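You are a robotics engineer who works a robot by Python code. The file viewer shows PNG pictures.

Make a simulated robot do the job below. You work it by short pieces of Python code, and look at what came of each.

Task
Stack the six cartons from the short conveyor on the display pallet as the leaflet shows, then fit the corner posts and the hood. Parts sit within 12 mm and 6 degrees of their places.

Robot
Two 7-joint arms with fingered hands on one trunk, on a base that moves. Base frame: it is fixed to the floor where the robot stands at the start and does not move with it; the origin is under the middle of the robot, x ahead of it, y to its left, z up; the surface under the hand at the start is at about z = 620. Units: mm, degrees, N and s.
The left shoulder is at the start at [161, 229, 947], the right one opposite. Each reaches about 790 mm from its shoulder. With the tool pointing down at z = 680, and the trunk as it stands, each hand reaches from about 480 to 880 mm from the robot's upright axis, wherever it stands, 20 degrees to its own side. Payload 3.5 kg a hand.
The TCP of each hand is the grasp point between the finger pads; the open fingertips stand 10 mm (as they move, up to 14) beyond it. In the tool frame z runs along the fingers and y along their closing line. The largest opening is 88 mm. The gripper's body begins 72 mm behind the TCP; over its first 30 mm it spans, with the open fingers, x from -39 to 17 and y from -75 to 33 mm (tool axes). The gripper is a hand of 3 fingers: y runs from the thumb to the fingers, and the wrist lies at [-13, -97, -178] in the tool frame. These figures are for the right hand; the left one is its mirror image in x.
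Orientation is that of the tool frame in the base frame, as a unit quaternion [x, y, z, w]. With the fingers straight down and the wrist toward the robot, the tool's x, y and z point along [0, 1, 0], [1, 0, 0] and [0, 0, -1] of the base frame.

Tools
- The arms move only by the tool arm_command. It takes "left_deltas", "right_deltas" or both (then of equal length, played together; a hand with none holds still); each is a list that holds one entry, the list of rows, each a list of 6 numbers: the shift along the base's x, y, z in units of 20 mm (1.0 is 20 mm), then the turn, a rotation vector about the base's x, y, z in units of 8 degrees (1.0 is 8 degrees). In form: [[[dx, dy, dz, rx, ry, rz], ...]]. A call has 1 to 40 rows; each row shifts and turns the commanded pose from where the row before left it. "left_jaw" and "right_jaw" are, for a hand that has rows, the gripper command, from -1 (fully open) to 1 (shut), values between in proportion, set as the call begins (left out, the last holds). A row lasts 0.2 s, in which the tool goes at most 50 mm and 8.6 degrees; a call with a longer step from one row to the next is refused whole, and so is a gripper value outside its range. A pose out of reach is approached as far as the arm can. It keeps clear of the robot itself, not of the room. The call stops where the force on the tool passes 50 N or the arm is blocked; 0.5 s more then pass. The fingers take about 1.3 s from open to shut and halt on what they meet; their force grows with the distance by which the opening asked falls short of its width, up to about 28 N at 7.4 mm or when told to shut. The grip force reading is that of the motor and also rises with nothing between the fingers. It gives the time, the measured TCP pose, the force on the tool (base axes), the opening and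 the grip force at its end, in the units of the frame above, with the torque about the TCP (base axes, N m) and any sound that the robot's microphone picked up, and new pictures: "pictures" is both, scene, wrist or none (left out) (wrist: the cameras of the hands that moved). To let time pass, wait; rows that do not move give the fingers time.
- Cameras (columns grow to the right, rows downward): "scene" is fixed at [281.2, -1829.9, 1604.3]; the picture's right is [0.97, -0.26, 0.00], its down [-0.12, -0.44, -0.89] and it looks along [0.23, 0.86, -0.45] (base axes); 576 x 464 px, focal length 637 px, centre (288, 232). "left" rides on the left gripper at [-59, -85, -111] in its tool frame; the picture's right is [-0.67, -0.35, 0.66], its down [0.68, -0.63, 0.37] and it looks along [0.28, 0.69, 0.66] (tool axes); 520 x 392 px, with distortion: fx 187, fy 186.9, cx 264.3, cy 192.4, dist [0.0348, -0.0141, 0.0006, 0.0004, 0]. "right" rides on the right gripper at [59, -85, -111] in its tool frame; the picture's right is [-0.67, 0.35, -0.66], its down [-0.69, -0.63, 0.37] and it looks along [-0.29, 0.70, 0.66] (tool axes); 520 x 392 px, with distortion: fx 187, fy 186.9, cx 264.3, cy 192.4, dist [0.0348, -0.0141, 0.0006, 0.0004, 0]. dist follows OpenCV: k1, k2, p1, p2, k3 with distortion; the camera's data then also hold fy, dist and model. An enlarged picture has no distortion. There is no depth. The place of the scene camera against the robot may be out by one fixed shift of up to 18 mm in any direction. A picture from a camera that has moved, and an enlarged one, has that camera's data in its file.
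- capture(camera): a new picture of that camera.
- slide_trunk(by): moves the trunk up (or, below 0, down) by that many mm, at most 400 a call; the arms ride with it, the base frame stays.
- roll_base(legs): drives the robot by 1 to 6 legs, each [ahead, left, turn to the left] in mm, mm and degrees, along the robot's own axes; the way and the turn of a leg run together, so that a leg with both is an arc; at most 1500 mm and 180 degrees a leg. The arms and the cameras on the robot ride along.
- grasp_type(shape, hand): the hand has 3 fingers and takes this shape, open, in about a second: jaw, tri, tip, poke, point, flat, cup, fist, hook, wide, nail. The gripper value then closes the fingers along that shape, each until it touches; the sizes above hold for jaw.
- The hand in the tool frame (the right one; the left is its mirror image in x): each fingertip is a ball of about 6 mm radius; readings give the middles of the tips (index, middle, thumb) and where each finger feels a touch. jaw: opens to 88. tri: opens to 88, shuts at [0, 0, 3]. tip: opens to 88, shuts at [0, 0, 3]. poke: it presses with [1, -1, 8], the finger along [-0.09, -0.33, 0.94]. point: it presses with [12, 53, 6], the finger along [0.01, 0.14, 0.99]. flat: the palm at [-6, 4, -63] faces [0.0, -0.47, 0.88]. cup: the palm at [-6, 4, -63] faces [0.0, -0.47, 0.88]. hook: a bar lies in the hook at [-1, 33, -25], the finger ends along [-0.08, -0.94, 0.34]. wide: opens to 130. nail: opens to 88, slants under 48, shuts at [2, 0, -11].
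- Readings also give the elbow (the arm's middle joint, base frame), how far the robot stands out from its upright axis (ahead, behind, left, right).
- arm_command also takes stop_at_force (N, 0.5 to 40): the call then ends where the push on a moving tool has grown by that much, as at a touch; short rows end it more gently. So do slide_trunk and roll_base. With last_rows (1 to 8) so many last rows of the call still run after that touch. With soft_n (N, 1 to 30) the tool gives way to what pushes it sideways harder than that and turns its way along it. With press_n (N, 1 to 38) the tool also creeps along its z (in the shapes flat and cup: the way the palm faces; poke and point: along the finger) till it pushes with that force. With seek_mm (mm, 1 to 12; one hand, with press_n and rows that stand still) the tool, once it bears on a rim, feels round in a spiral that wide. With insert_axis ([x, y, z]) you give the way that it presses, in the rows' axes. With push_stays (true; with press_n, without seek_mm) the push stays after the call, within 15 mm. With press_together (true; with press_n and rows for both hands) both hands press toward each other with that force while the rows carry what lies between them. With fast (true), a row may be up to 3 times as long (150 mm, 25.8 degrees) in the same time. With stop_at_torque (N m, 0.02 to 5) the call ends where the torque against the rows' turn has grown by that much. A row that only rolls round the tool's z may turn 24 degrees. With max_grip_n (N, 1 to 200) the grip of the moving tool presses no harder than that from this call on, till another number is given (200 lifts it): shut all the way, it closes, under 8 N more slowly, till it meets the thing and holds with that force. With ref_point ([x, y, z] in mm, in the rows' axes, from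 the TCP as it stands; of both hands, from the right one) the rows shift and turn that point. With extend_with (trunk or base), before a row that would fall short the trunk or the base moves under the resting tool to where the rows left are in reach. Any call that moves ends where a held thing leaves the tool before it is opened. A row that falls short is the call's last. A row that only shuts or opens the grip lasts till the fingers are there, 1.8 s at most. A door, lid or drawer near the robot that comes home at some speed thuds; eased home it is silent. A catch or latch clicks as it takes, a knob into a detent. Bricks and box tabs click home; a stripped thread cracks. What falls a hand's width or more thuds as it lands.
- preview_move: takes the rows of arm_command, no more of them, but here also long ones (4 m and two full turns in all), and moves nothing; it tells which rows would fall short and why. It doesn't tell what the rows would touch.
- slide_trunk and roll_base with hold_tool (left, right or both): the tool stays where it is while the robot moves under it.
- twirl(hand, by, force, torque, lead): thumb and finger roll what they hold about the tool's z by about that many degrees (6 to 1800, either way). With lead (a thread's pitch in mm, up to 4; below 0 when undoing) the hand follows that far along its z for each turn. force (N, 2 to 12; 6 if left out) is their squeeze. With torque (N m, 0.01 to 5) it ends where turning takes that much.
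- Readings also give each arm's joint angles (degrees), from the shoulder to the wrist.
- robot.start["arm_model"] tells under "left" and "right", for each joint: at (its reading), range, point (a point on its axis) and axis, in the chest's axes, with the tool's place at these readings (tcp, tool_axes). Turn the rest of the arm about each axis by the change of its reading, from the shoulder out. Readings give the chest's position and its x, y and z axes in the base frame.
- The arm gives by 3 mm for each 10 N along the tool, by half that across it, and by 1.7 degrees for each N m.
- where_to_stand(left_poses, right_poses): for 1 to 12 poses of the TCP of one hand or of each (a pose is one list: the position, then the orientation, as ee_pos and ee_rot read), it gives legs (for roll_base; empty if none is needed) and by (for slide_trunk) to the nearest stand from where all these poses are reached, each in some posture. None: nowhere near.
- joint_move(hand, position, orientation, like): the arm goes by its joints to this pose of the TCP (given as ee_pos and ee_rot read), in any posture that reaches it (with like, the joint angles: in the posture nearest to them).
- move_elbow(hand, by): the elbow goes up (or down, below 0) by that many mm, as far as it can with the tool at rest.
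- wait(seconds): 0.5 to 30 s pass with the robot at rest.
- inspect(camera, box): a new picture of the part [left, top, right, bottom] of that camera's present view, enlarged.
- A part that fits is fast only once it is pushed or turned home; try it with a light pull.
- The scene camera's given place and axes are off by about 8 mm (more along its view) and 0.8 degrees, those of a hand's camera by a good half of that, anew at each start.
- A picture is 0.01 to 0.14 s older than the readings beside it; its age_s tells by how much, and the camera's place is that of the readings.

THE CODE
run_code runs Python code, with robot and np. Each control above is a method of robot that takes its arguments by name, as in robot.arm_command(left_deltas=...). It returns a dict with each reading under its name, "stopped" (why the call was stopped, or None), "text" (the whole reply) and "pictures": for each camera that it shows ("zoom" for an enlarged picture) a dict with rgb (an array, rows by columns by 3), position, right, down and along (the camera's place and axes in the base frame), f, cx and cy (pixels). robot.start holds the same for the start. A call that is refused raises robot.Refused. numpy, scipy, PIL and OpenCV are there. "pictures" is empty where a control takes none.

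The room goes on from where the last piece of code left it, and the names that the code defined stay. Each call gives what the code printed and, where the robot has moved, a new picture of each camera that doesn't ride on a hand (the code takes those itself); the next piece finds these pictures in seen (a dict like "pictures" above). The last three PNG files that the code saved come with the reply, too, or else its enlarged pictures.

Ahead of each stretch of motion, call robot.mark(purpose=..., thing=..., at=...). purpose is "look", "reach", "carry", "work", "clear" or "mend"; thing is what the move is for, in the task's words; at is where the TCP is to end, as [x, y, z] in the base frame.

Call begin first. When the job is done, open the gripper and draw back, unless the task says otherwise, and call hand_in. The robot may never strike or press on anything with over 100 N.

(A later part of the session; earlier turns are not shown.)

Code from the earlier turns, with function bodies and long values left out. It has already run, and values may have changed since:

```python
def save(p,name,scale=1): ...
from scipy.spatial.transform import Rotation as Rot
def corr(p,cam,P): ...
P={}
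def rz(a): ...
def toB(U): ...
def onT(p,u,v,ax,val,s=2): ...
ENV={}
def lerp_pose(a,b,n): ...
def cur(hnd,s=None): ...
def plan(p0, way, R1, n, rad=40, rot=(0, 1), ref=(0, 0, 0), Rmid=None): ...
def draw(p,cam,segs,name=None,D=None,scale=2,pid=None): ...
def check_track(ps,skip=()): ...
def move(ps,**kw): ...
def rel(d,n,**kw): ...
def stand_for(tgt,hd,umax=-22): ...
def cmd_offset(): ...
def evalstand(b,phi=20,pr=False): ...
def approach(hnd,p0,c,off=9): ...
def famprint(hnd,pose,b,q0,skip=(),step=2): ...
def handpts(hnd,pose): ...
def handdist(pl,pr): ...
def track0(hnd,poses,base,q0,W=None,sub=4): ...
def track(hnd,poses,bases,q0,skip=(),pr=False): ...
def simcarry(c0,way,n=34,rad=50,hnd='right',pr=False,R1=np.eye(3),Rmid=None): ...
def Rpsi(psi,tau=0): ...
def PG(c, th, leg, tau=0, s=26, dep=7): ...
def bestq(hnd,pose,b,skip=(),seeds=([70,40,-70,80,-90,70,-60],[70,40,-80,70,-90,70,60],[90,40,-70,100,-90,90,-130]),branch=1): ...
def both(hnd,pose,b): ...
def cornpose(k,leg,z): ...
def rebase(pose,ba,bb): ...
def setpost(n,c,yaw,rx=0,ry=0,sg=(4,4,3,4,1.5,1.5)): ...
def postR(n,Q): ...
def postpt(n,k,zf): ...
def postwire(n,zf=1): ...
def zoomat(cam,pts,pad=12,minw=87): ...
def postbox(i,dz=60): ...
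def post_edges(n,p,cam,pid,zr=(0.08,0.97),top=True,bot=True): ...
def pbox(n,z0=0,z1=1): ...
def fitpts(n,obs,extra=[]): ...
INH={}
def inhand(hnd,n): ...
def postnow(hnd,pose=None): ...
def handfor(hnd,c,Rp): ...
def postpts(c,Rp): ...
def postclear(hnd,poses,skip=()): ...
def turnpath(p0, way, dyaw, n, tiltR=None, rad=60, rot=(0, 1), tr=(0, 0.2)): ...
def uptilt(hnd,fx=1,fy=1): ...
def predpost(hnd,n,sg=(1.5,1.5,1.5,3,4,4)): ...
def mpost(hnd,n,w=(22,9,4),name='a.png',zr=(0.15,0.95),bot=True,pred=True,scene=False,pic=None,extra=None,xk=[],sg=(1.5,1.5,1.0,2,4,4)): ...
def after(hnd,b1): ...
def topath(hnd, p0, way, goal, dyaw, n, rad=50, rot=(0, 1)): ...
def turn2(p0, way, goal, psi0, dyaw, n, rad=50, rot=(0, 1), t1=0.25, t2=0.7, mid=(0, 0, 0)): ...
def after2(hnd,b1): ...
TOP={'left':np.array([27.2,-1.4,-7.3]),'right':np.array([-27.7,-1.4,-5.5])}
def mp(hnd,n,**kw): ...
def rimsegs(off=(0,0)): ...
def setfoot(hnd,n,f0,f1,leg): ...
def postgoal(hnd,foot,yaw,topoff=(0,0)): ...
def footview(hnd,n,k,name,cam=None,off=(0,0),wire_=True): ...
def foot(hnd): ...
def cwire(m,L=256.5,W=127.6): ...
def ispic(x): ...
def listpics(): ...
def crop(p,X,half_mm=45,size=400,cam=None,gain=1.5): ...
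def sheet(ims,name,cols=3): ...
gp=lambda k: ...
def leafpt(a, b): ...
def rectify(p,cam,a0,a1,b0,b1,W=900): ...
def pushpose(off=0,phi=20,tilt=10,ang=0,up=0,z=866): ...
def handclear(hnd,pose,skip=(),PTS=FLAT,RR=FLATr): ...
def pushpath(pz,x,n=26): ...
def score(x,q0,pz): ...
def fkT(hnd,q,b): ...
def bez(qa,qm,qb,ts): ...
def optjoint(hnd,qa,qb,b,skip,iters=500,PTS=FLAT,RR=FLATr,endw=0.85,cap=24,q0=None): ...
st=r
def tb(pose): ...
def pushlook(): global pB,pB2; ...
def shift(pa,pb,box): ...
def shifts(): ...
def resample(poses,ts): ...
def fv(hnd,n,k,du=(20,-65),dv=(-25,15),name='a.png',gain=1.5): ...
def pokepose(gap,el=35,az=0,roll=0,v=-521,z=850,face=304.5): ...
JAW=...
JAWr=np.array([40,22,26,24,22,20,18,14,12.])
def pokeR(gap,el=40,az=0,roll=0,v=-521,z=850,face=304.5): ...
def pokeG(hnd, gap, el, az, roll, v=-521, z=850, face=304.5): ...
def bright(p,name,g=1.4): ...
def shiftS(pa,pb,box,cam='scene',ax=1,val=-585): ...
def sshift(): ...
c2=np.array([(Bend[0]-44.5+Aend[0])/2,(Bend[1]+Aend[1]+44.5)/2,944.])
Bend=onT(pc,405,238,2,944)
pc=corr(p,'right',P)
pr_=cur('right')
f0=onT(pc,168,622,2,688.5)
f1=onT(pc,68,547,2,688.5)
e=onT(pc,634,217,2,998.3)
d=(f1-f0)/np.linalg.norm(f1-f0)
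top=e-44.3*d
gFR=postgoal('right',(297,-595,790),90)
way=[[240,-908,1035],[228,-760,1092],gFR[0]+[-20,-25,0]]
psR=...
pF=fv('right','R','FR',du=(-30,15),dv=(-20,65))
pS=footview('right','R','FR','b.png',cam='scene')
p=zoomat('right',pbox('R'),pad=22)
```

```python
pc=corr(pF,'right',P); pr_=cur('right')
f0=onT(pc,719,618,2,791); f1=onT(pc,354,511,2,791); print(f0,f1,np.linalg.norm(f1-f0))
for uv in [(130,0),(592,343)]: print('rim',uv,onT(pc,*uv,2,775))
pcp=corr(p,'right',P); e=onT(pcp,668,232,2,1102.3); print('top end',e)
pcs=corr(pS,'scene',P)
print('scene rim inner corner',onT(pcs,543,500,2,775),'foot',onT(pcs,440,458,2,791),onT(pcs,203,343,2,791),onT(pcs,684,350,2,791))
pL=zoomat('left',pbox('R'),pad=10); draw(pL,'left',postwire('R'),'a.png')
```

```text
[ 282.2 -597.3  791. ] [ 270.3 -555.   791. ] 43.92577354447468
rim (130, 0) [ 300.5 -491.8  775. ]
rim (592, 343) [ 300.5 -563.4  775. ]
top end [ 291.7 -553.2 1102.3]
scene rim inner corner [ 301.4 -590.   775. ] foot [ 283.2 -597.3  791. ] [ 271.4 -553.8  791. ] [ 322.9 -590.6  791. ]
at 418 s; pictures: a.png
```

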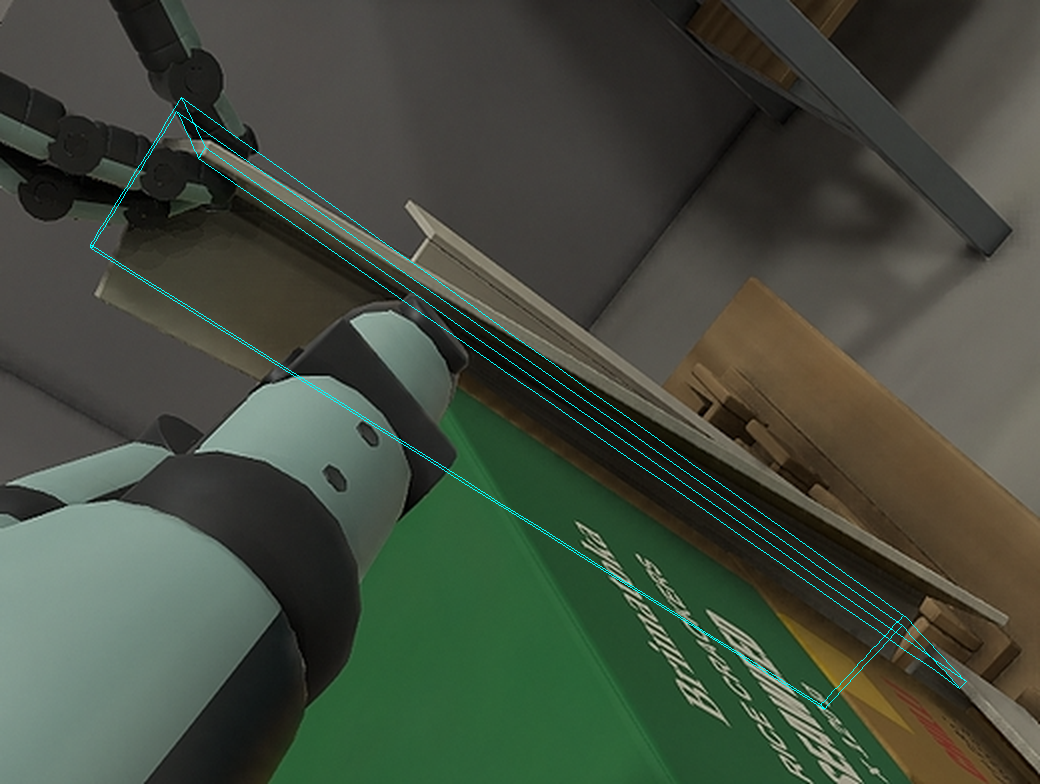

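```python
d=(f1-f0)/np.linalg.norm(f1-f0); top=e-44.3*d; TOP['right']=pr_[1].T@(top-pr_[0]); print(TOP['right'])
setfoot('right','R',f0,f1,'B')
g=postgoal('right',(307,-585,782),90,(-3,-3))
print(g[0],np.degrees(Rot.from_matrix(Rpsi(0).T@g[1]).as_rotvec()))
check_track({'right':lerp_pose(pr_,g,8)})
robot.mark(purpose='carry',thing='front-right corner post',at=toB(g[0]).tolist())
ps=plan(pr_,[g[0]],g[1],9,rot=(0,0.8))
r=move({'right':ps})
pF=fv('right','R','FR',du=(-30,15),dv=(-20,65))
pS=footview('right','R','FR','b.png',cam='scene')
p=zoomat('right',pbox('R'),pad=22); save(p,'c.png',2)
print(foot('right'),st['right_fingertips'])
```

```text
[-22.6   0.8  -6.4]
right top [ 303.6 -595.8 1102.3] foot [ 282.2 -597.3  792. ] yaw 105.6 lean in hand [-8.3 -0.2  0. ]
[ 309.  -565.9 1086.7] [-8.8 -0.5 12.5]
 track right [ 147.   34.  -99.   99. -121.   97. -103.] {'err': np.float64(0.0), 'margin': 23, 'self': 74, 'env': (160, 'T_seaweed', 8)}
stopped: None t 420.4 base [-187.3 -613.    -0. ] trunk [-170.0, 284.0]
  left [ 305.6 -260.8 1099.1] F [-0.1 -0.3  0.3] q [120.  94. -97.  81. -63. 104.  68.] op 0.1 0.0
  right [ 307.7 -565.9 1086.3] F [-0.8  0.2 -0.4] q [ 146.   34.  -99.  100. -122.   96. -102.] op 0.1 28.2
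  * right_touch [[5.6, 0.3, 2.3], [-7.8, 2.7, 2.6], [-0.6, -2.3, 3.2]]
   err right [-1.3  0.1 -0.4] [-0.2  0.   0.2]
[ 305.5 -586.1  781.6] [[4.6, 3.1, 3.5], [-8.5, 5.8, 3.2], [0.2, -6.3, 2.1]]
at 420 s; pictures: scene, a.png, b.png, c.png
```

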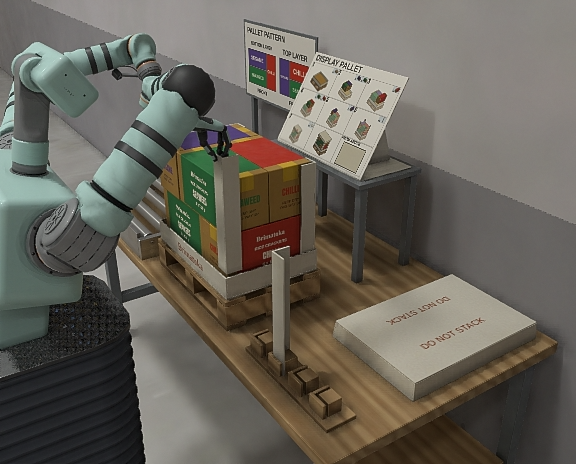

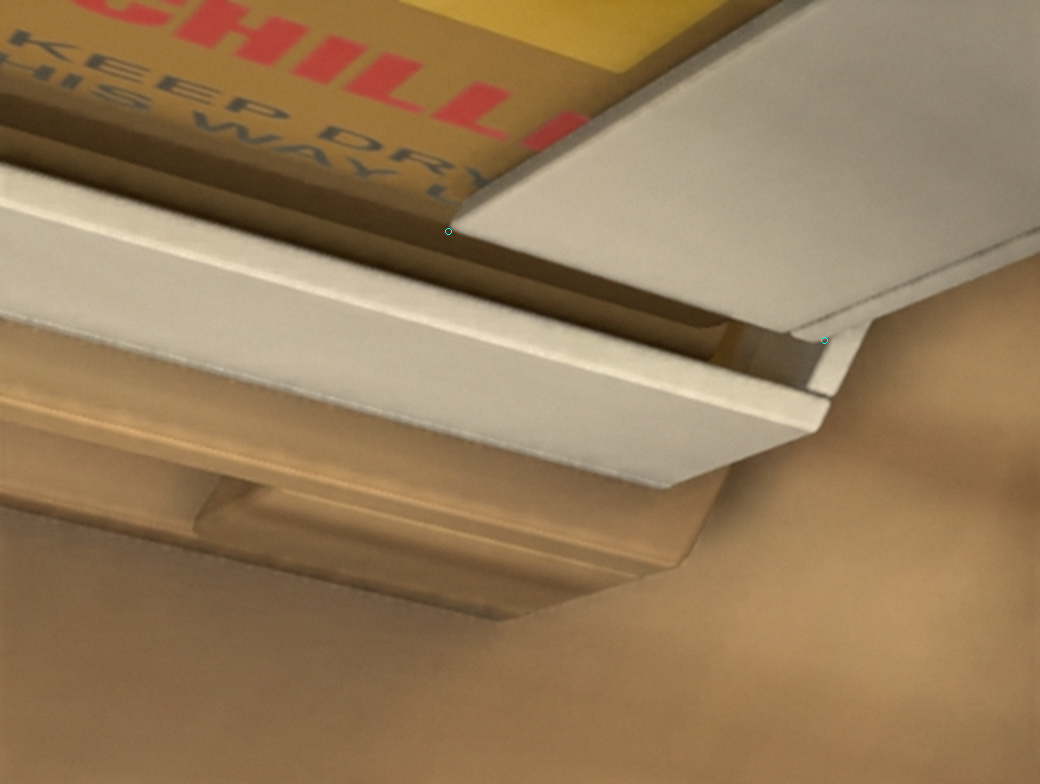

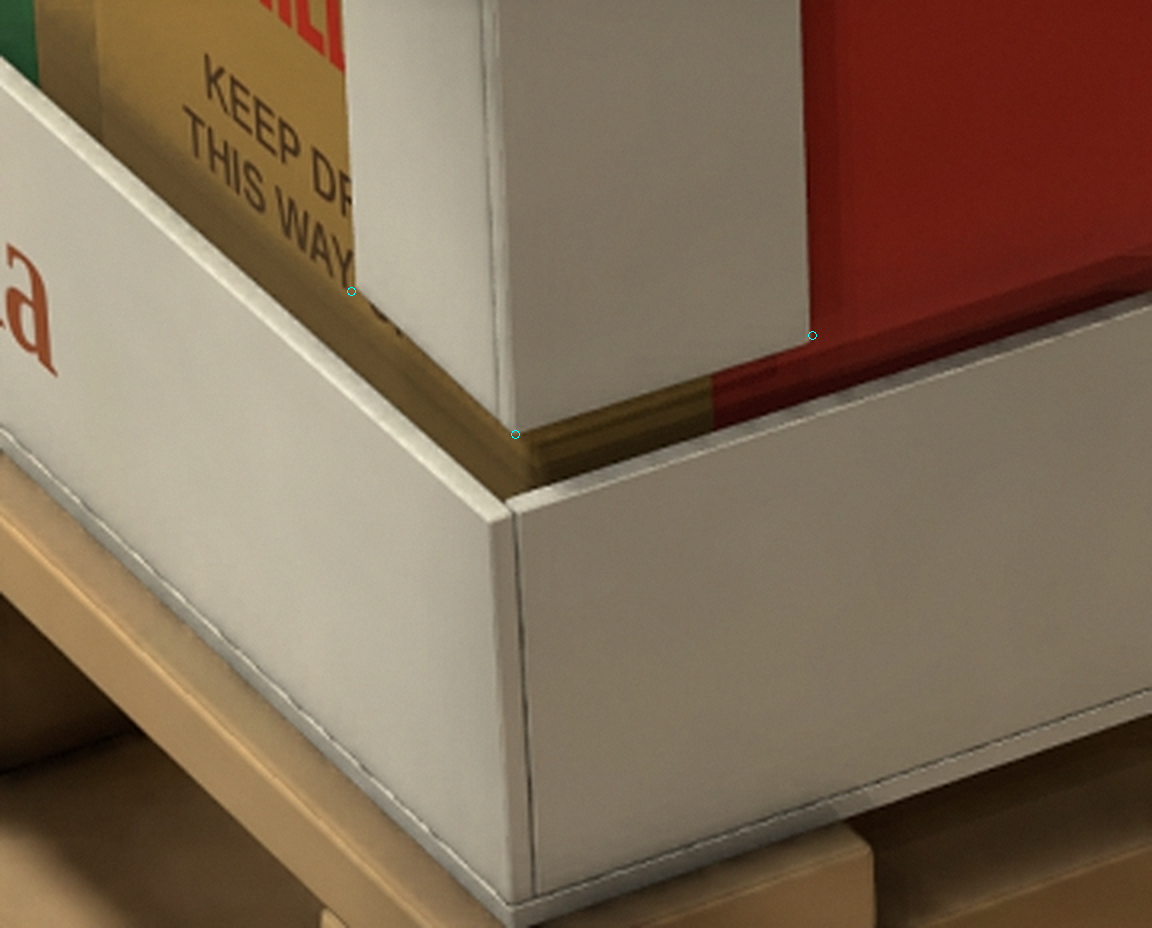

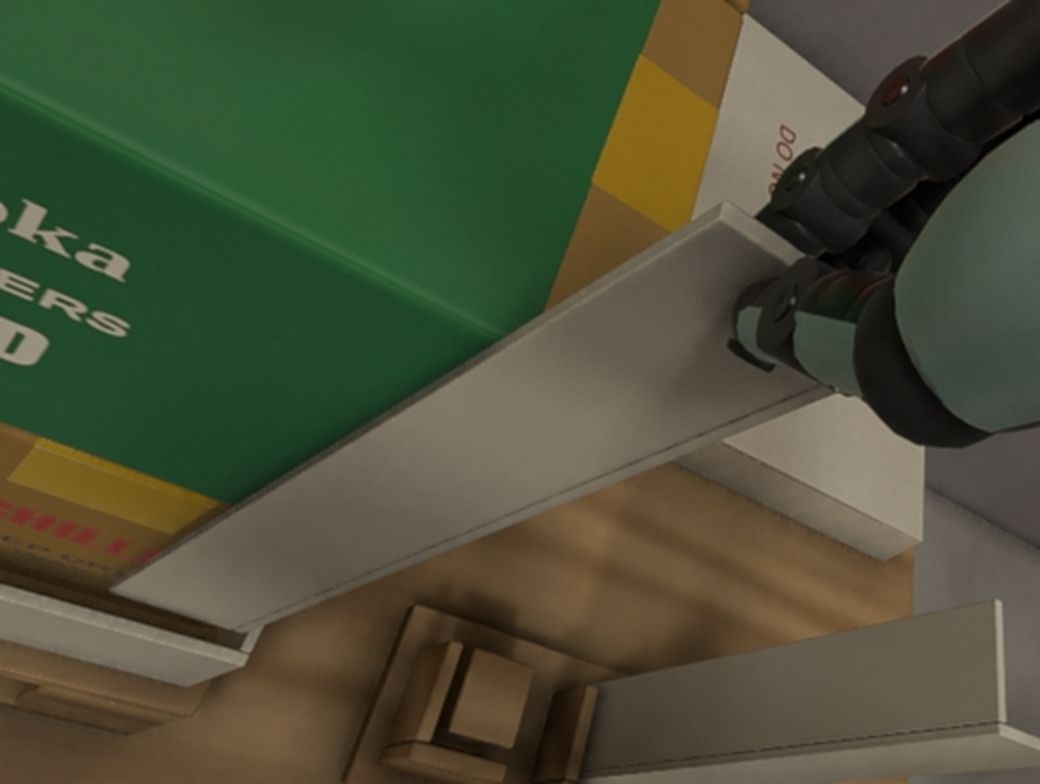

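```python
pc=corr(pF,'right',P); pr_=cur('right')
f0=onT(pc,813,342,2,781.6); f1=onT(pc,449,224,2,781.6); print(f0,f1,np.linalg.norm(f1-f0))
for uv in [(0,162),(807,390),(840,330)]: print('rim',uv,onT(pc,*uv,2,775))
setfoot('right','R',f0,f1,'B')
g1=(pr_[0]+[0,0,-22],pr_[1])
g2=postgoal('right',(293,-596,750),90.3,(8.3,7))
robot.mark(purpose='carry',thing='front-right corner post',at=toB(g2[0]).tolist())
ps=lerp_pose(pr_,g1,4)+plan(g1,[g2[0]],g2[1],5)
r=move({'right':ps},stop_at_force=3)
pF=fv('right','R','FR',du=(-30,15),dv=(-20,65))
pS=footview('right','R','FR','b.png',cam='scene')
print(foot('right'),st['right_fingertips'])
```

```text
[ 305.  -584.9  781.6] [ 306.1 -540.7  781.6] 44.14376768252309
rim (0, 162) [ 301.2 -498.2  775. ]
rim (807, 390) [ 301.3 -588.5  775. ]
rim (840, 330) [ 308.3 -588.8  775. ]
right top [ 302.7 -587.9 1092.6] foot [ 305.  -584.9  781.6] yaw 88.6 lean in hand [-8.5 -0.4  0. ]
stopped: None t 422.6 base [-187.3 -613.    -0. ] trunk [-170.0, 284.0]
  left [ 305.6 -260.8 1099.1] F [-1.2  0.3 -0.6] q [120.  94. -97.  81. -63. 104.  68.] op 0.1 0.0
  right [ 307.1 -567.1 1053.3] F [ 0.1  1.  -0.8] q [ 143.   32. -100.  101. -123.   94. -101.] op 0.1 27.4
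  * right_touch [[4.4, -0.4, 3.1], [-11.2, 2.1, 3.0], [1.2, -3.4, 2.7]]
   err right [ 1.7 -0.1 -0.3] [ 0.1 -0.2 -0.2]
[ 295.8 -595.6  749.6] [[4.6, 3.1, 3.5], [-9.7, 5.3, 2.9], [0.2, -6.3, 2.1]]
at 423 s; pictures: scene, a.png, b.png
```

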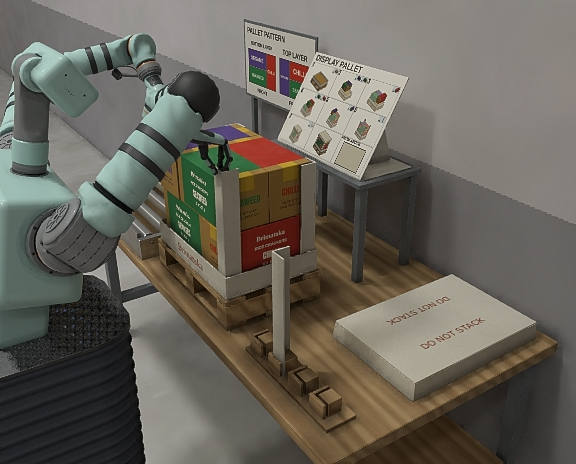

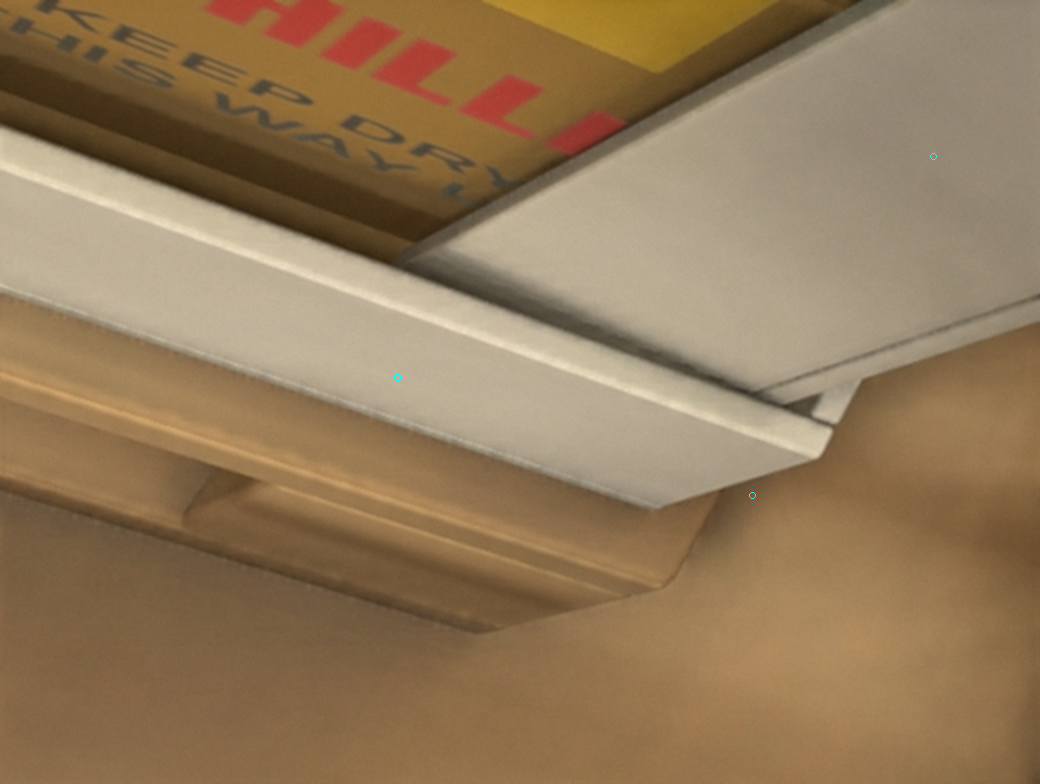

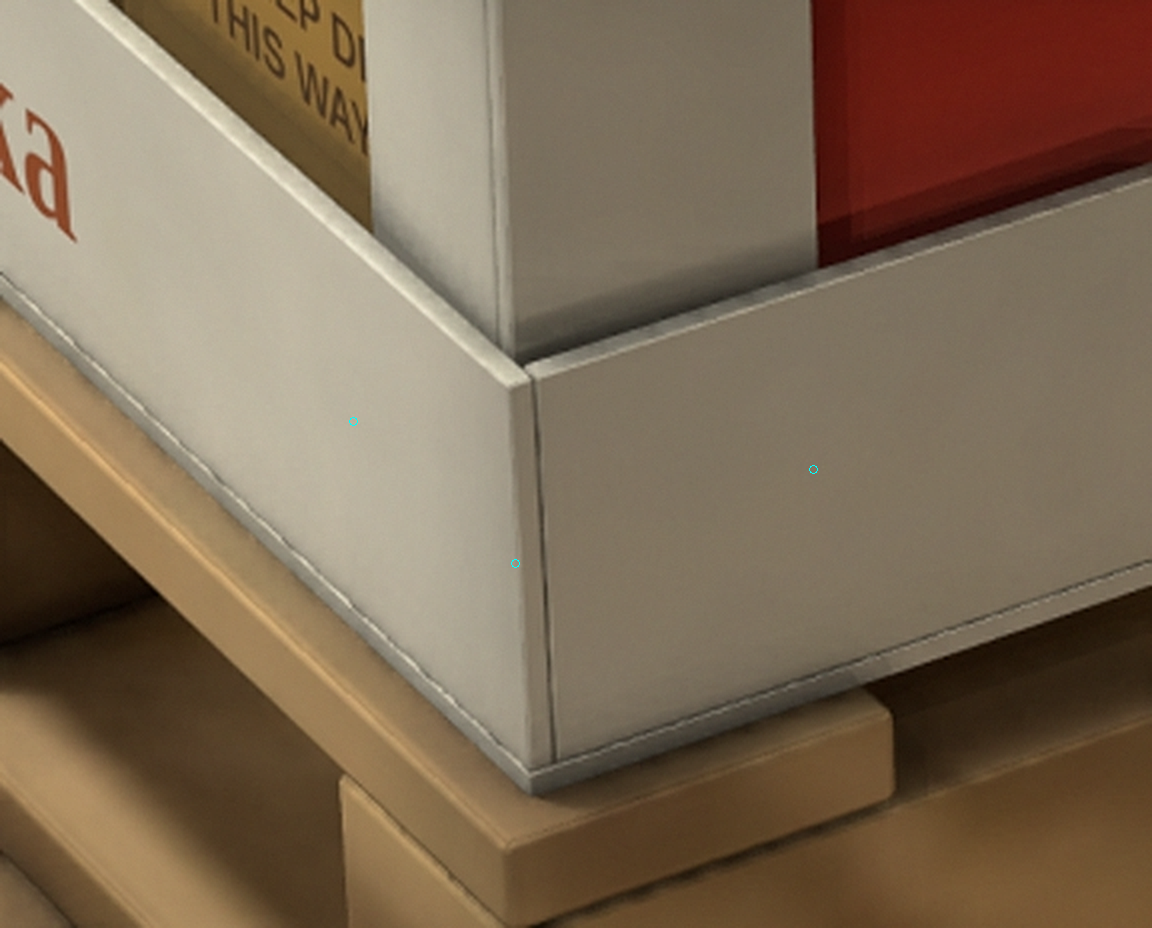

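```python
pr_=cur('right')
g=postgoal('right',(287,-603,749),93,(14,14))
robot.mark(purpose='carry',thing='front-right corner post',at=toB(g[0]).tolist())
r=move({'right':plan(pr_,[g[0]],g[1],4)})
pF=fv('right','R','FR',du=(-30,15),dv=(-20,65))
pS=footview('right','R','FR','b.png',cam='scene')
print(foot('right'),st['right_fingertips'])
```

```text
stopped: None t 423.9 base [-187.3 -613.    -0. ] trunk [-170.0, 284.0]
  left [ 305.7 -260.8 1099.1] F [ 1.1  0.1 -0.2] q [120.  94. -97.  81. -63. 104.  68.] op 0.1 0.1
  right [ 302.5 -565.7 1051.1] F [-0.5 -0.3  0.4] q [ 142.   32. -100.  102. -122.   93. -104.] op 0.1 27.7
  * right_touch [[4.1, -0.3, 3.4], [-10.9, 0.0, 2.6], [1.6, -3.1, 3.7]]
   err right [-1.4  1.3 -0.6] [0.2 0.2 0. ]
[ 284.5 -600.5  748.3] [[4.8, 2.5, 3.9], [-10.7, 5.2, 2.7], [0.1, -7.5, 1.6]]
at 424 s; pictures: scene, a.png, b.png
```

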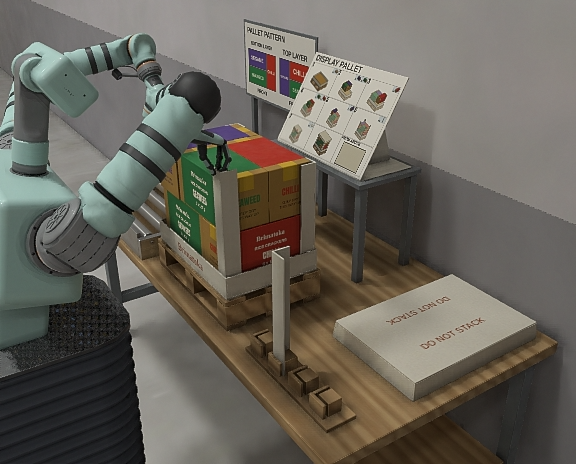

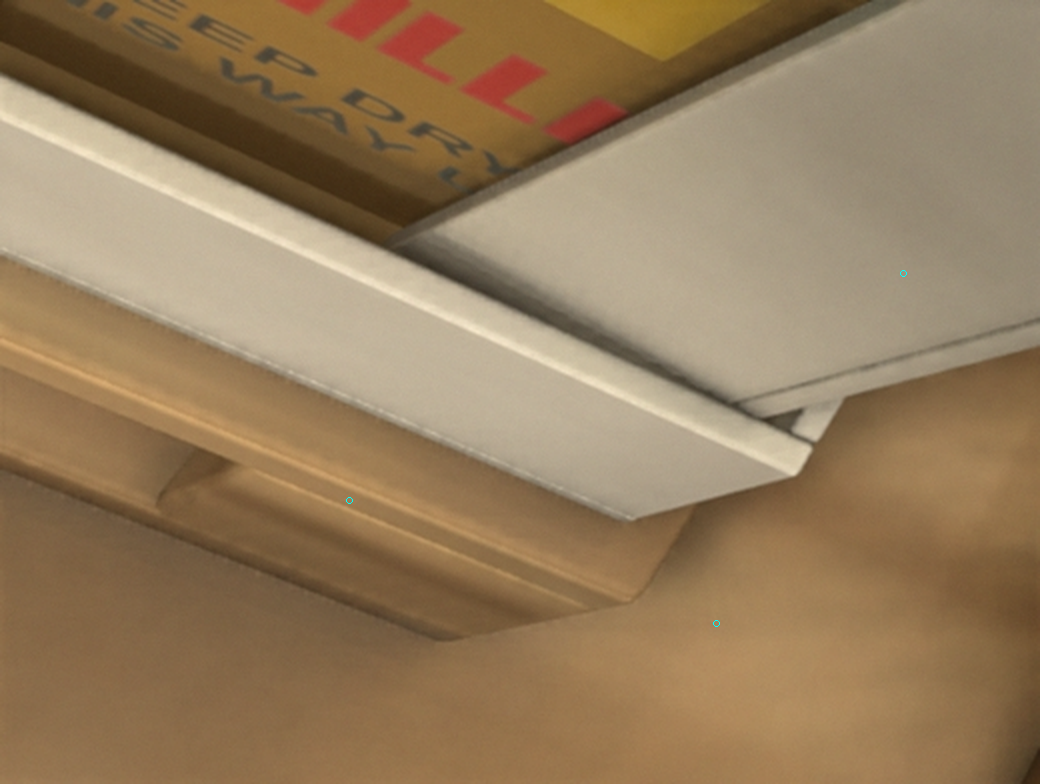

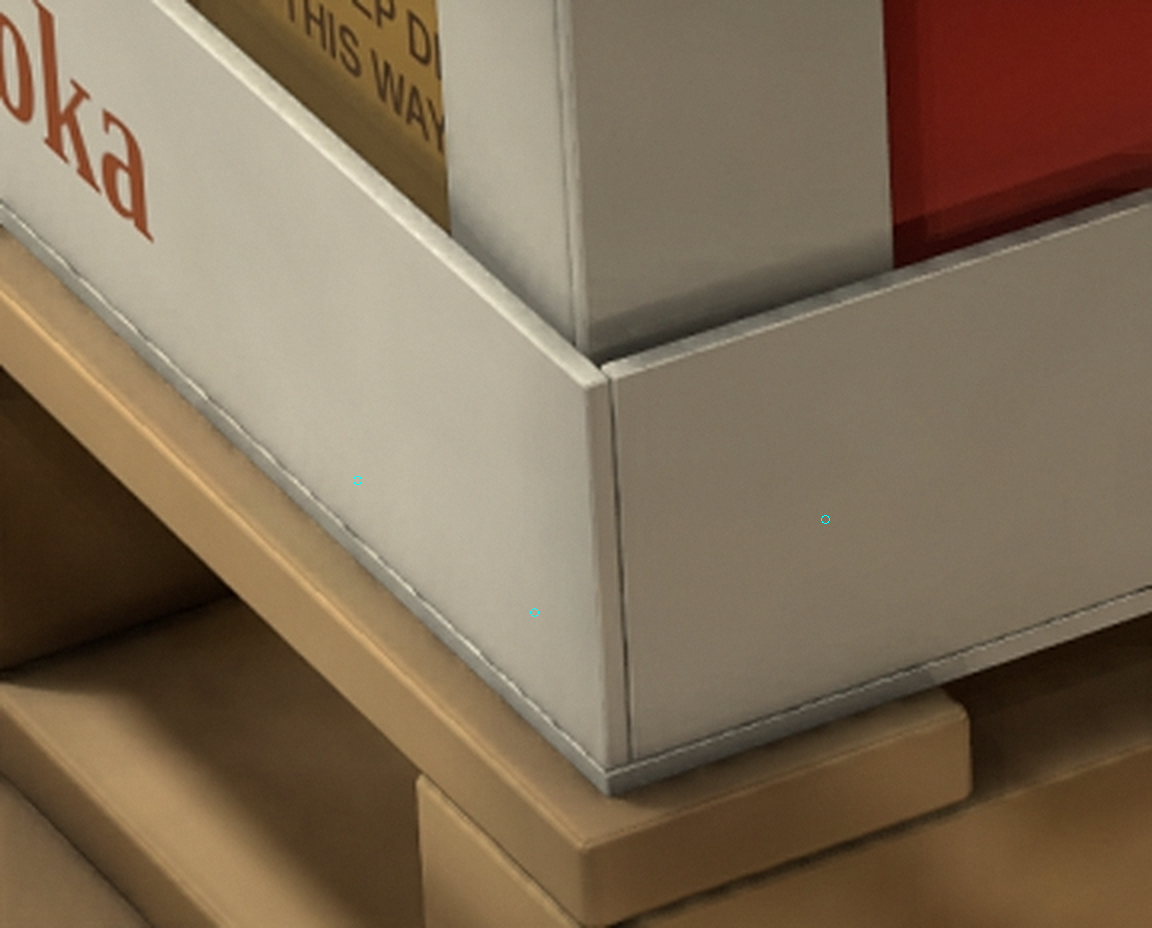

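```python
pr_=cur('right')
g=postgoal('right',(287,-602,750.5),98,(13.5,13))
robot.mark(purpose='carry',thing='front-right corner post',at=toB(g[0]).tolist())
r=move({'right':plan(pr_,[g[0]],g[1],4)})
pF=fv('right','R','FR',du=(-30,15),dv=(-20,65))
pS=footview('right','R','FR','b.png',cam='scene')
print(foot('right'),st['right_fingertips'])
```

```text
stopped: None t 425.9 base [-187.3 -613.    -0. ] trunk [-170.0, 284.0]
  left [ 305.6 -260.7 1099.1] F [0.2 0.3 0.8] q [120.  94. -97.  81. -63. 104.  68.] op 0.1 0.2
  right [ 301.6 -570.2 1053.9] F [-0.2  0.3 -2.2] q [ 142.   35.  -99.  104. -122.   90. -106.] op 0.1 27.7
  * right_touch [[5.0, 1.0, 3.5], [-10.8, 0.4, 2.5], [1.1, -3.5, 3.0]]
   err right [ 0.2 -3.4  0.5] [-0.5  0.3  0.4]
[ 286.2 -607.9  751.4] [[4.8, 2.5, 3.9], [-11.8, 3.7, 1.7], [2.4, -7.2, 2.4]]
at 426 s; pictures: scene, a.png, b.png
```

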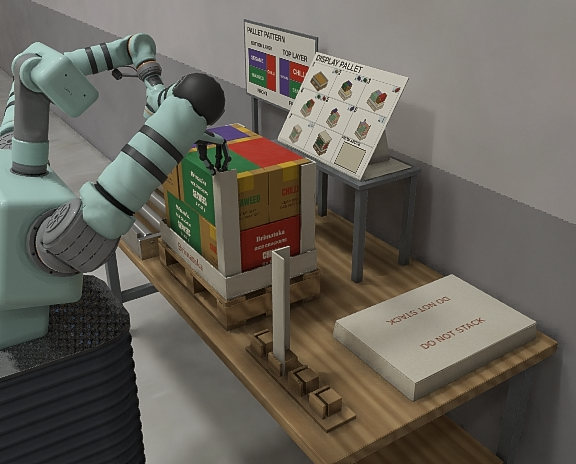

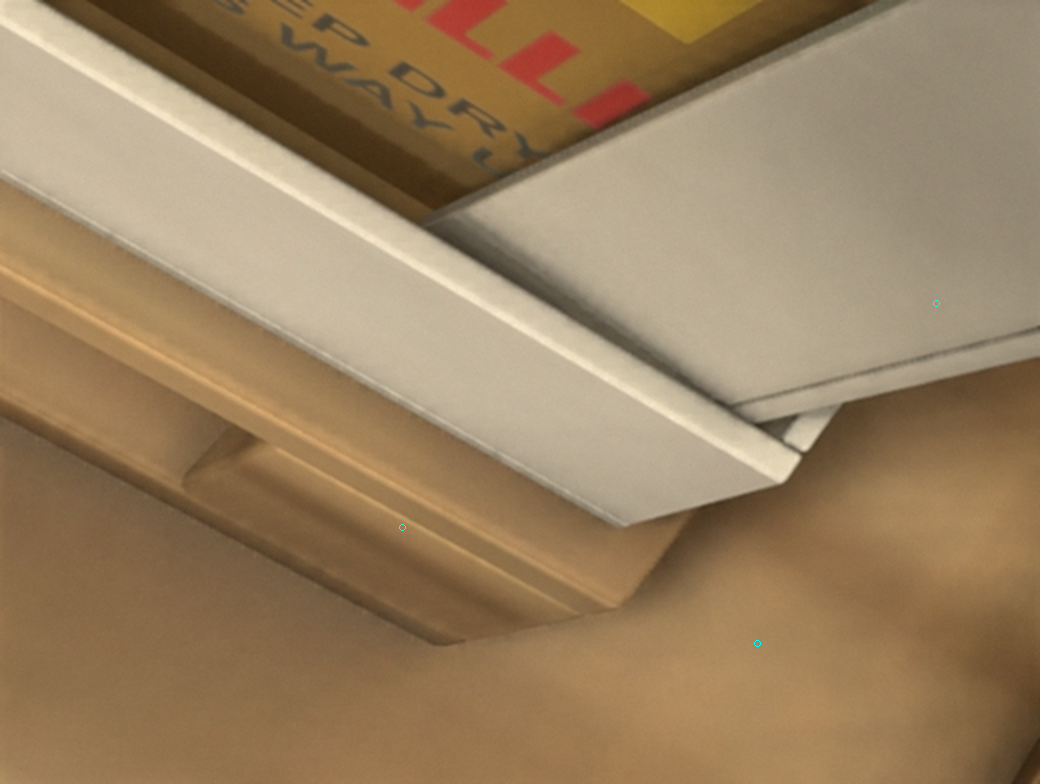

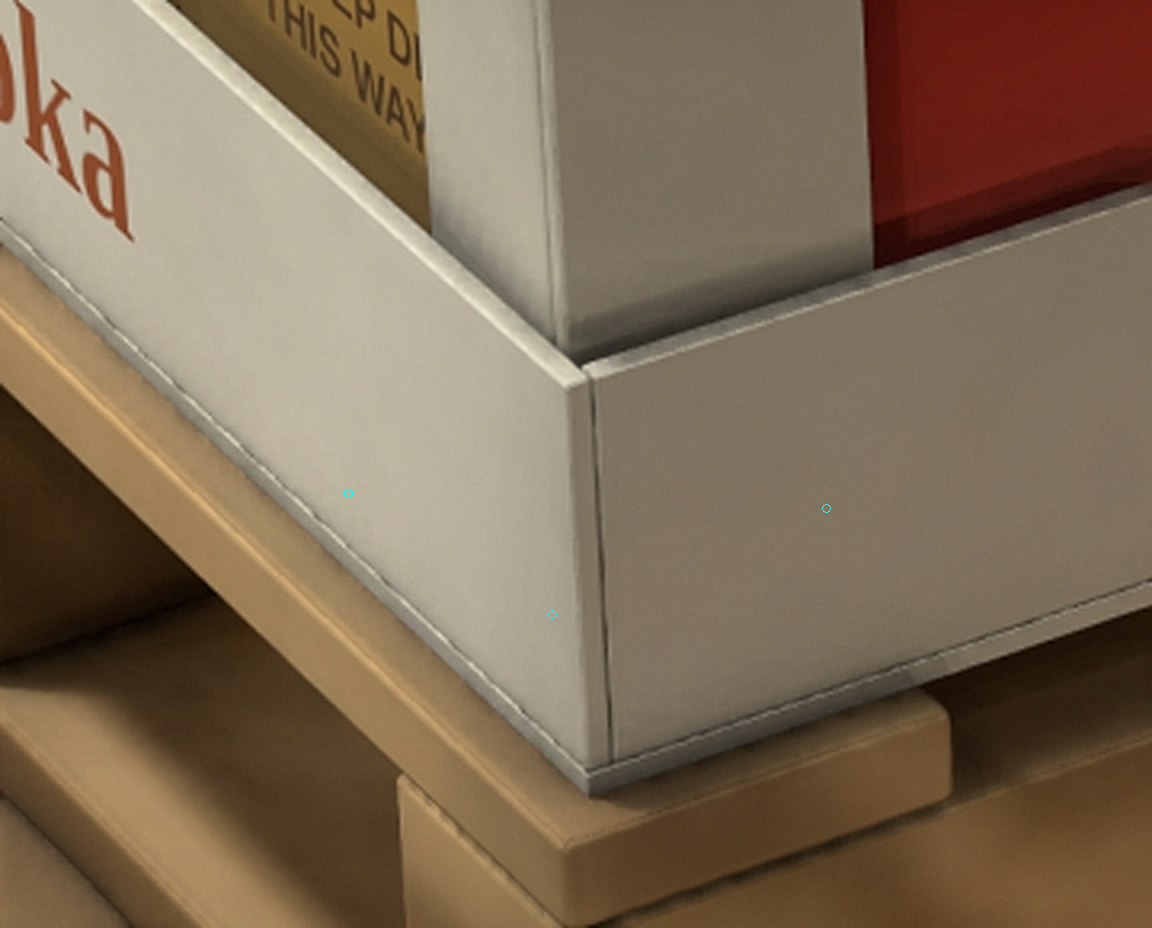

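```python
p=zoomat('right',pbox('R'),pad=22); save(p,'c.png',2)
pc=corr(pF,'right',P); pr_=cur('right')
for uv in [(40,0),(425,228),(783,440),(800,415)]: print('rim',uv,onT(pc,*uv,2,775))
print(onT(pc,752,421,2,772),onT(pc,462,212,2,775))
# turn about the pinch, foot preload along the leg eased
Q=Rot.from_rotvec(np.radians([1.5,0,0])).as_matrix()@rz(5.5)
g=(pr_[0]+[0.5,2.0,-1],Q@pr_[1])
robot.mark(purpose='carry',thing='front-right corner post',at=toB(g[0]).tolist())
r=move({'right':plan(pr_,[g[0]],g[1],4)})
pF=fv('right','R','FR',du=(-30,15),dv=(-20,65))
pS=footview('right','R','FR','b.png',cam='scene')
print(foot('right'),st['right_fingertips'])
```

```text
rim (40, 0) [ 300.9 -491.   775. ]
rim (425, 228) [ 301.  -538.9  775. ]
rim (783, 440) [ 301.1 -589.2  775. ]
rim (800, 415) [ 304.3 -589.   775. ]
[ 301.8 -585.2  772. ] [ 304.3 -540.9  775. ]
stopped: None t 427.2 base [-187.3 -613.    -0. ] trunk [-170.0, 284.0]
  left [ 305.7 -260.8 1099.1] F [ 0.3 -1.   0.2] q [120.  94. -97.  81. -63. 104.  68.] op 0.1 0.0
  right [ 301.9 -567.  1053.8] F [-0.3  0.  -0.9] q [ 140.   38.  -97.  107. -123.   86. -107.] op 0.1 27.9
  * right_touch [[5.3, 1.2, 3.3], [-10.9, 0.1, 1.7], [1.3, -3.2, 4.1]]
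   err right [-0.2  1.2  0.9] [ 0.  -0.4 -0.3]
[ 291.8 -597.8  750.3] [[4.8, 2.5, 3.9], [-11.8, 3.7, 1.7], [1.3, -7.4, 1.3]]
at 427 s; pictures: scene, c.png, a.png, b.png
```

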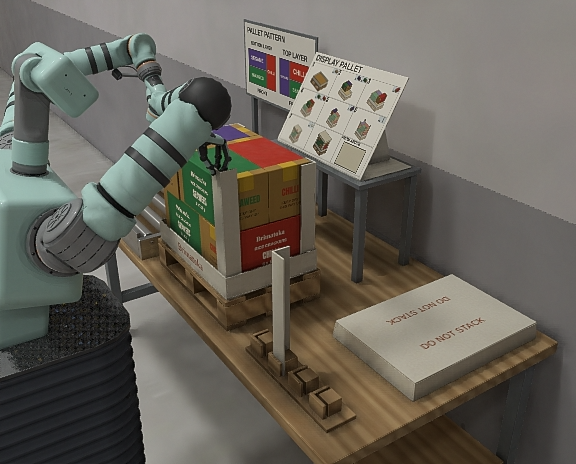

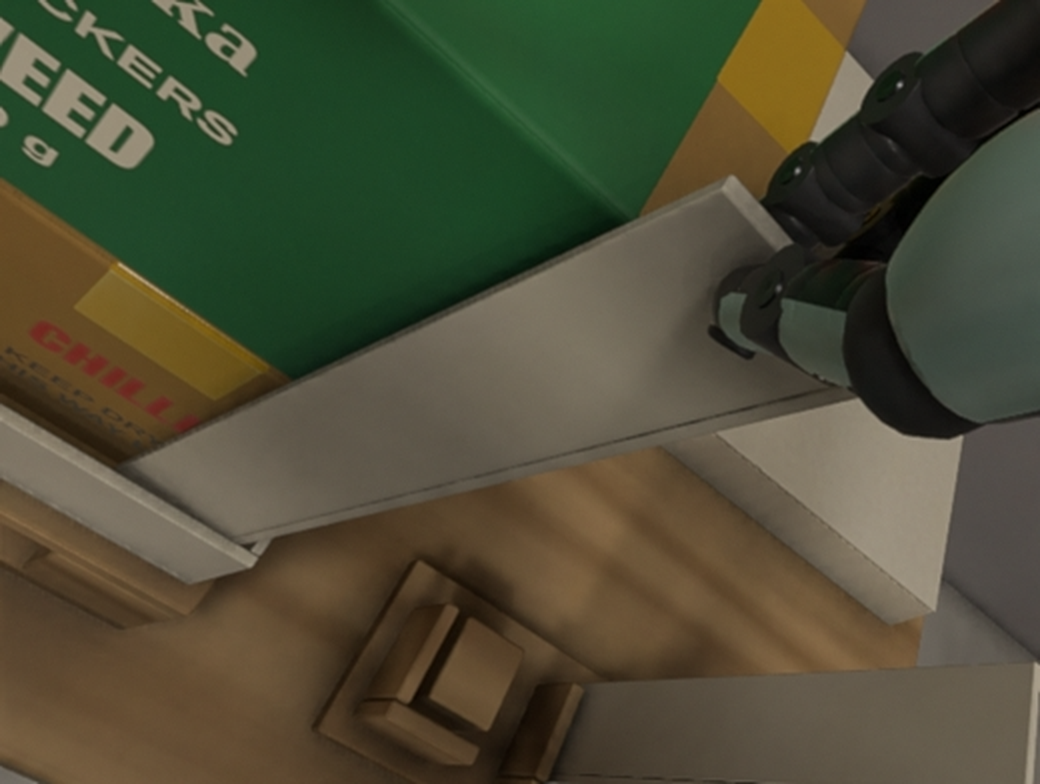

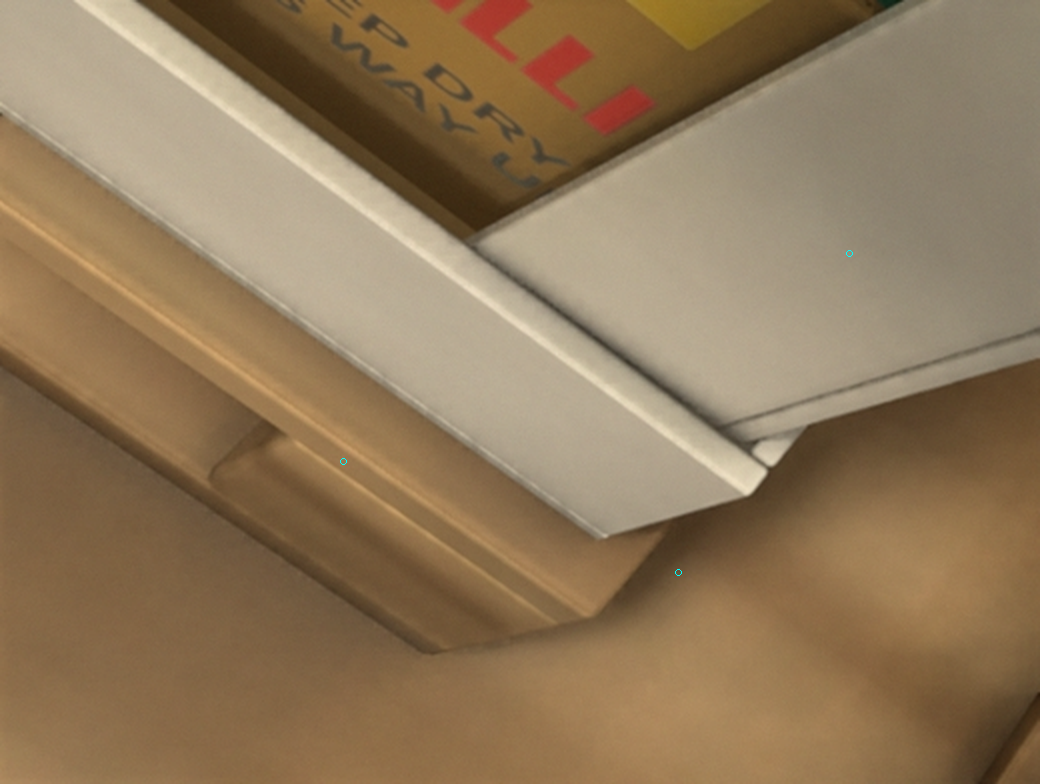

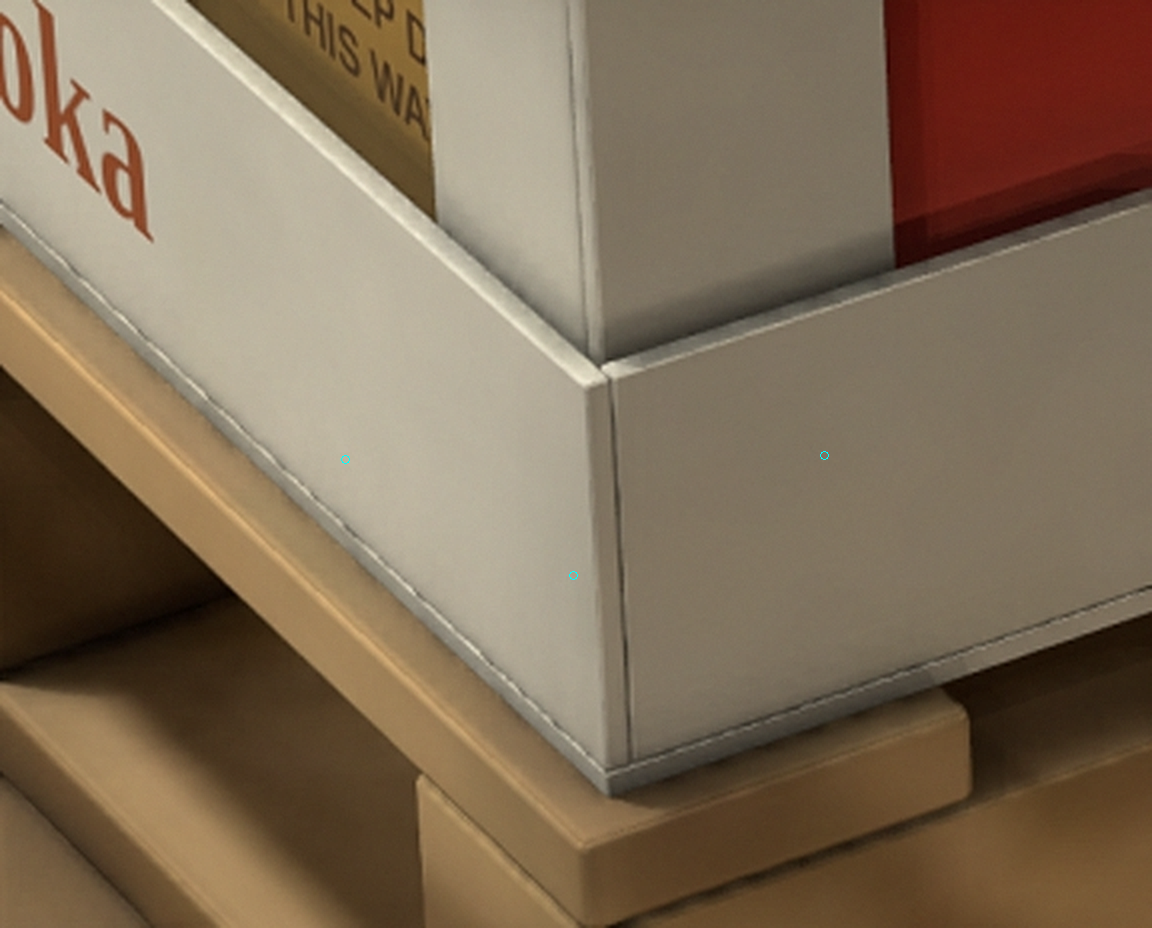

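```python
pr_=cur('right')
Q=Rot.from_rotvec(np.radians([-0.9,0,0])).as_matrix()
g1=(pr_[0]+[0,-0.8,-1],Q@pr_[1]); g2=(g1[0]+[0,0,-12],g1[1])
robot.mark(purpose='carry',thing='front-right corner post',at=toB(g2[0]).tolist())
r=move({'right':lerp_pose(pr_,g1,2)+[g1]+lerp_pose(g1,g2,4)},stop_at_force=3)
pF=fv('right','R','FR',du=(-30,15),dv=(-20,65))
pS=footview('right','R','FR','b.png',cam='scene')
p2_=zoomat('right',pbox('R'),pad=22); save(p2_,'c.png',2)
print(foot('right'),st['right_fingertips'])
```

```text
stopped: stopped in row 6 (right hand): the force on the tool changed by as much as was asked; the commanded pose now lies on the row's line, as far along as the tool got t 428.9 base [-187.3 -613.    -0. ] trunk [-171.0, 284.0]
  left [ 305.8 -260.8 1099. ] F [ 0.5 -0.6 -0.4] q [120.  94. -97.  81. -63. 104.  68.] op 0.1 0.1
  right [ 302.2 -565.5 1049. ] F [ 0.1 -1.  -0.4] q [ 140.   37.  -98.  106. -124.   86. -107.] op 0.1 27.6
  * right_touch [[4.9, -0.1, 2.6], [-11.7, 1.4, 1.6], [0.0, -2.7, 2.2]]
  * stopped in row 6 (right hand) the force on the tool changed by as much as was asked; the commanded pose now lies on the row's line, as far along as the tool got
   err right [0.3 2.3 8.2] [ 0.1 -0.1 -0. ]
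[ 292.8 -600.3  745.9] [[4.8, 2.5, 3.9], [-11.8, 3.7, 1.7], [-0.1, -7.1, 2.8]]
at 429 s; pictures: scene, a.png, b.png, c.png
```

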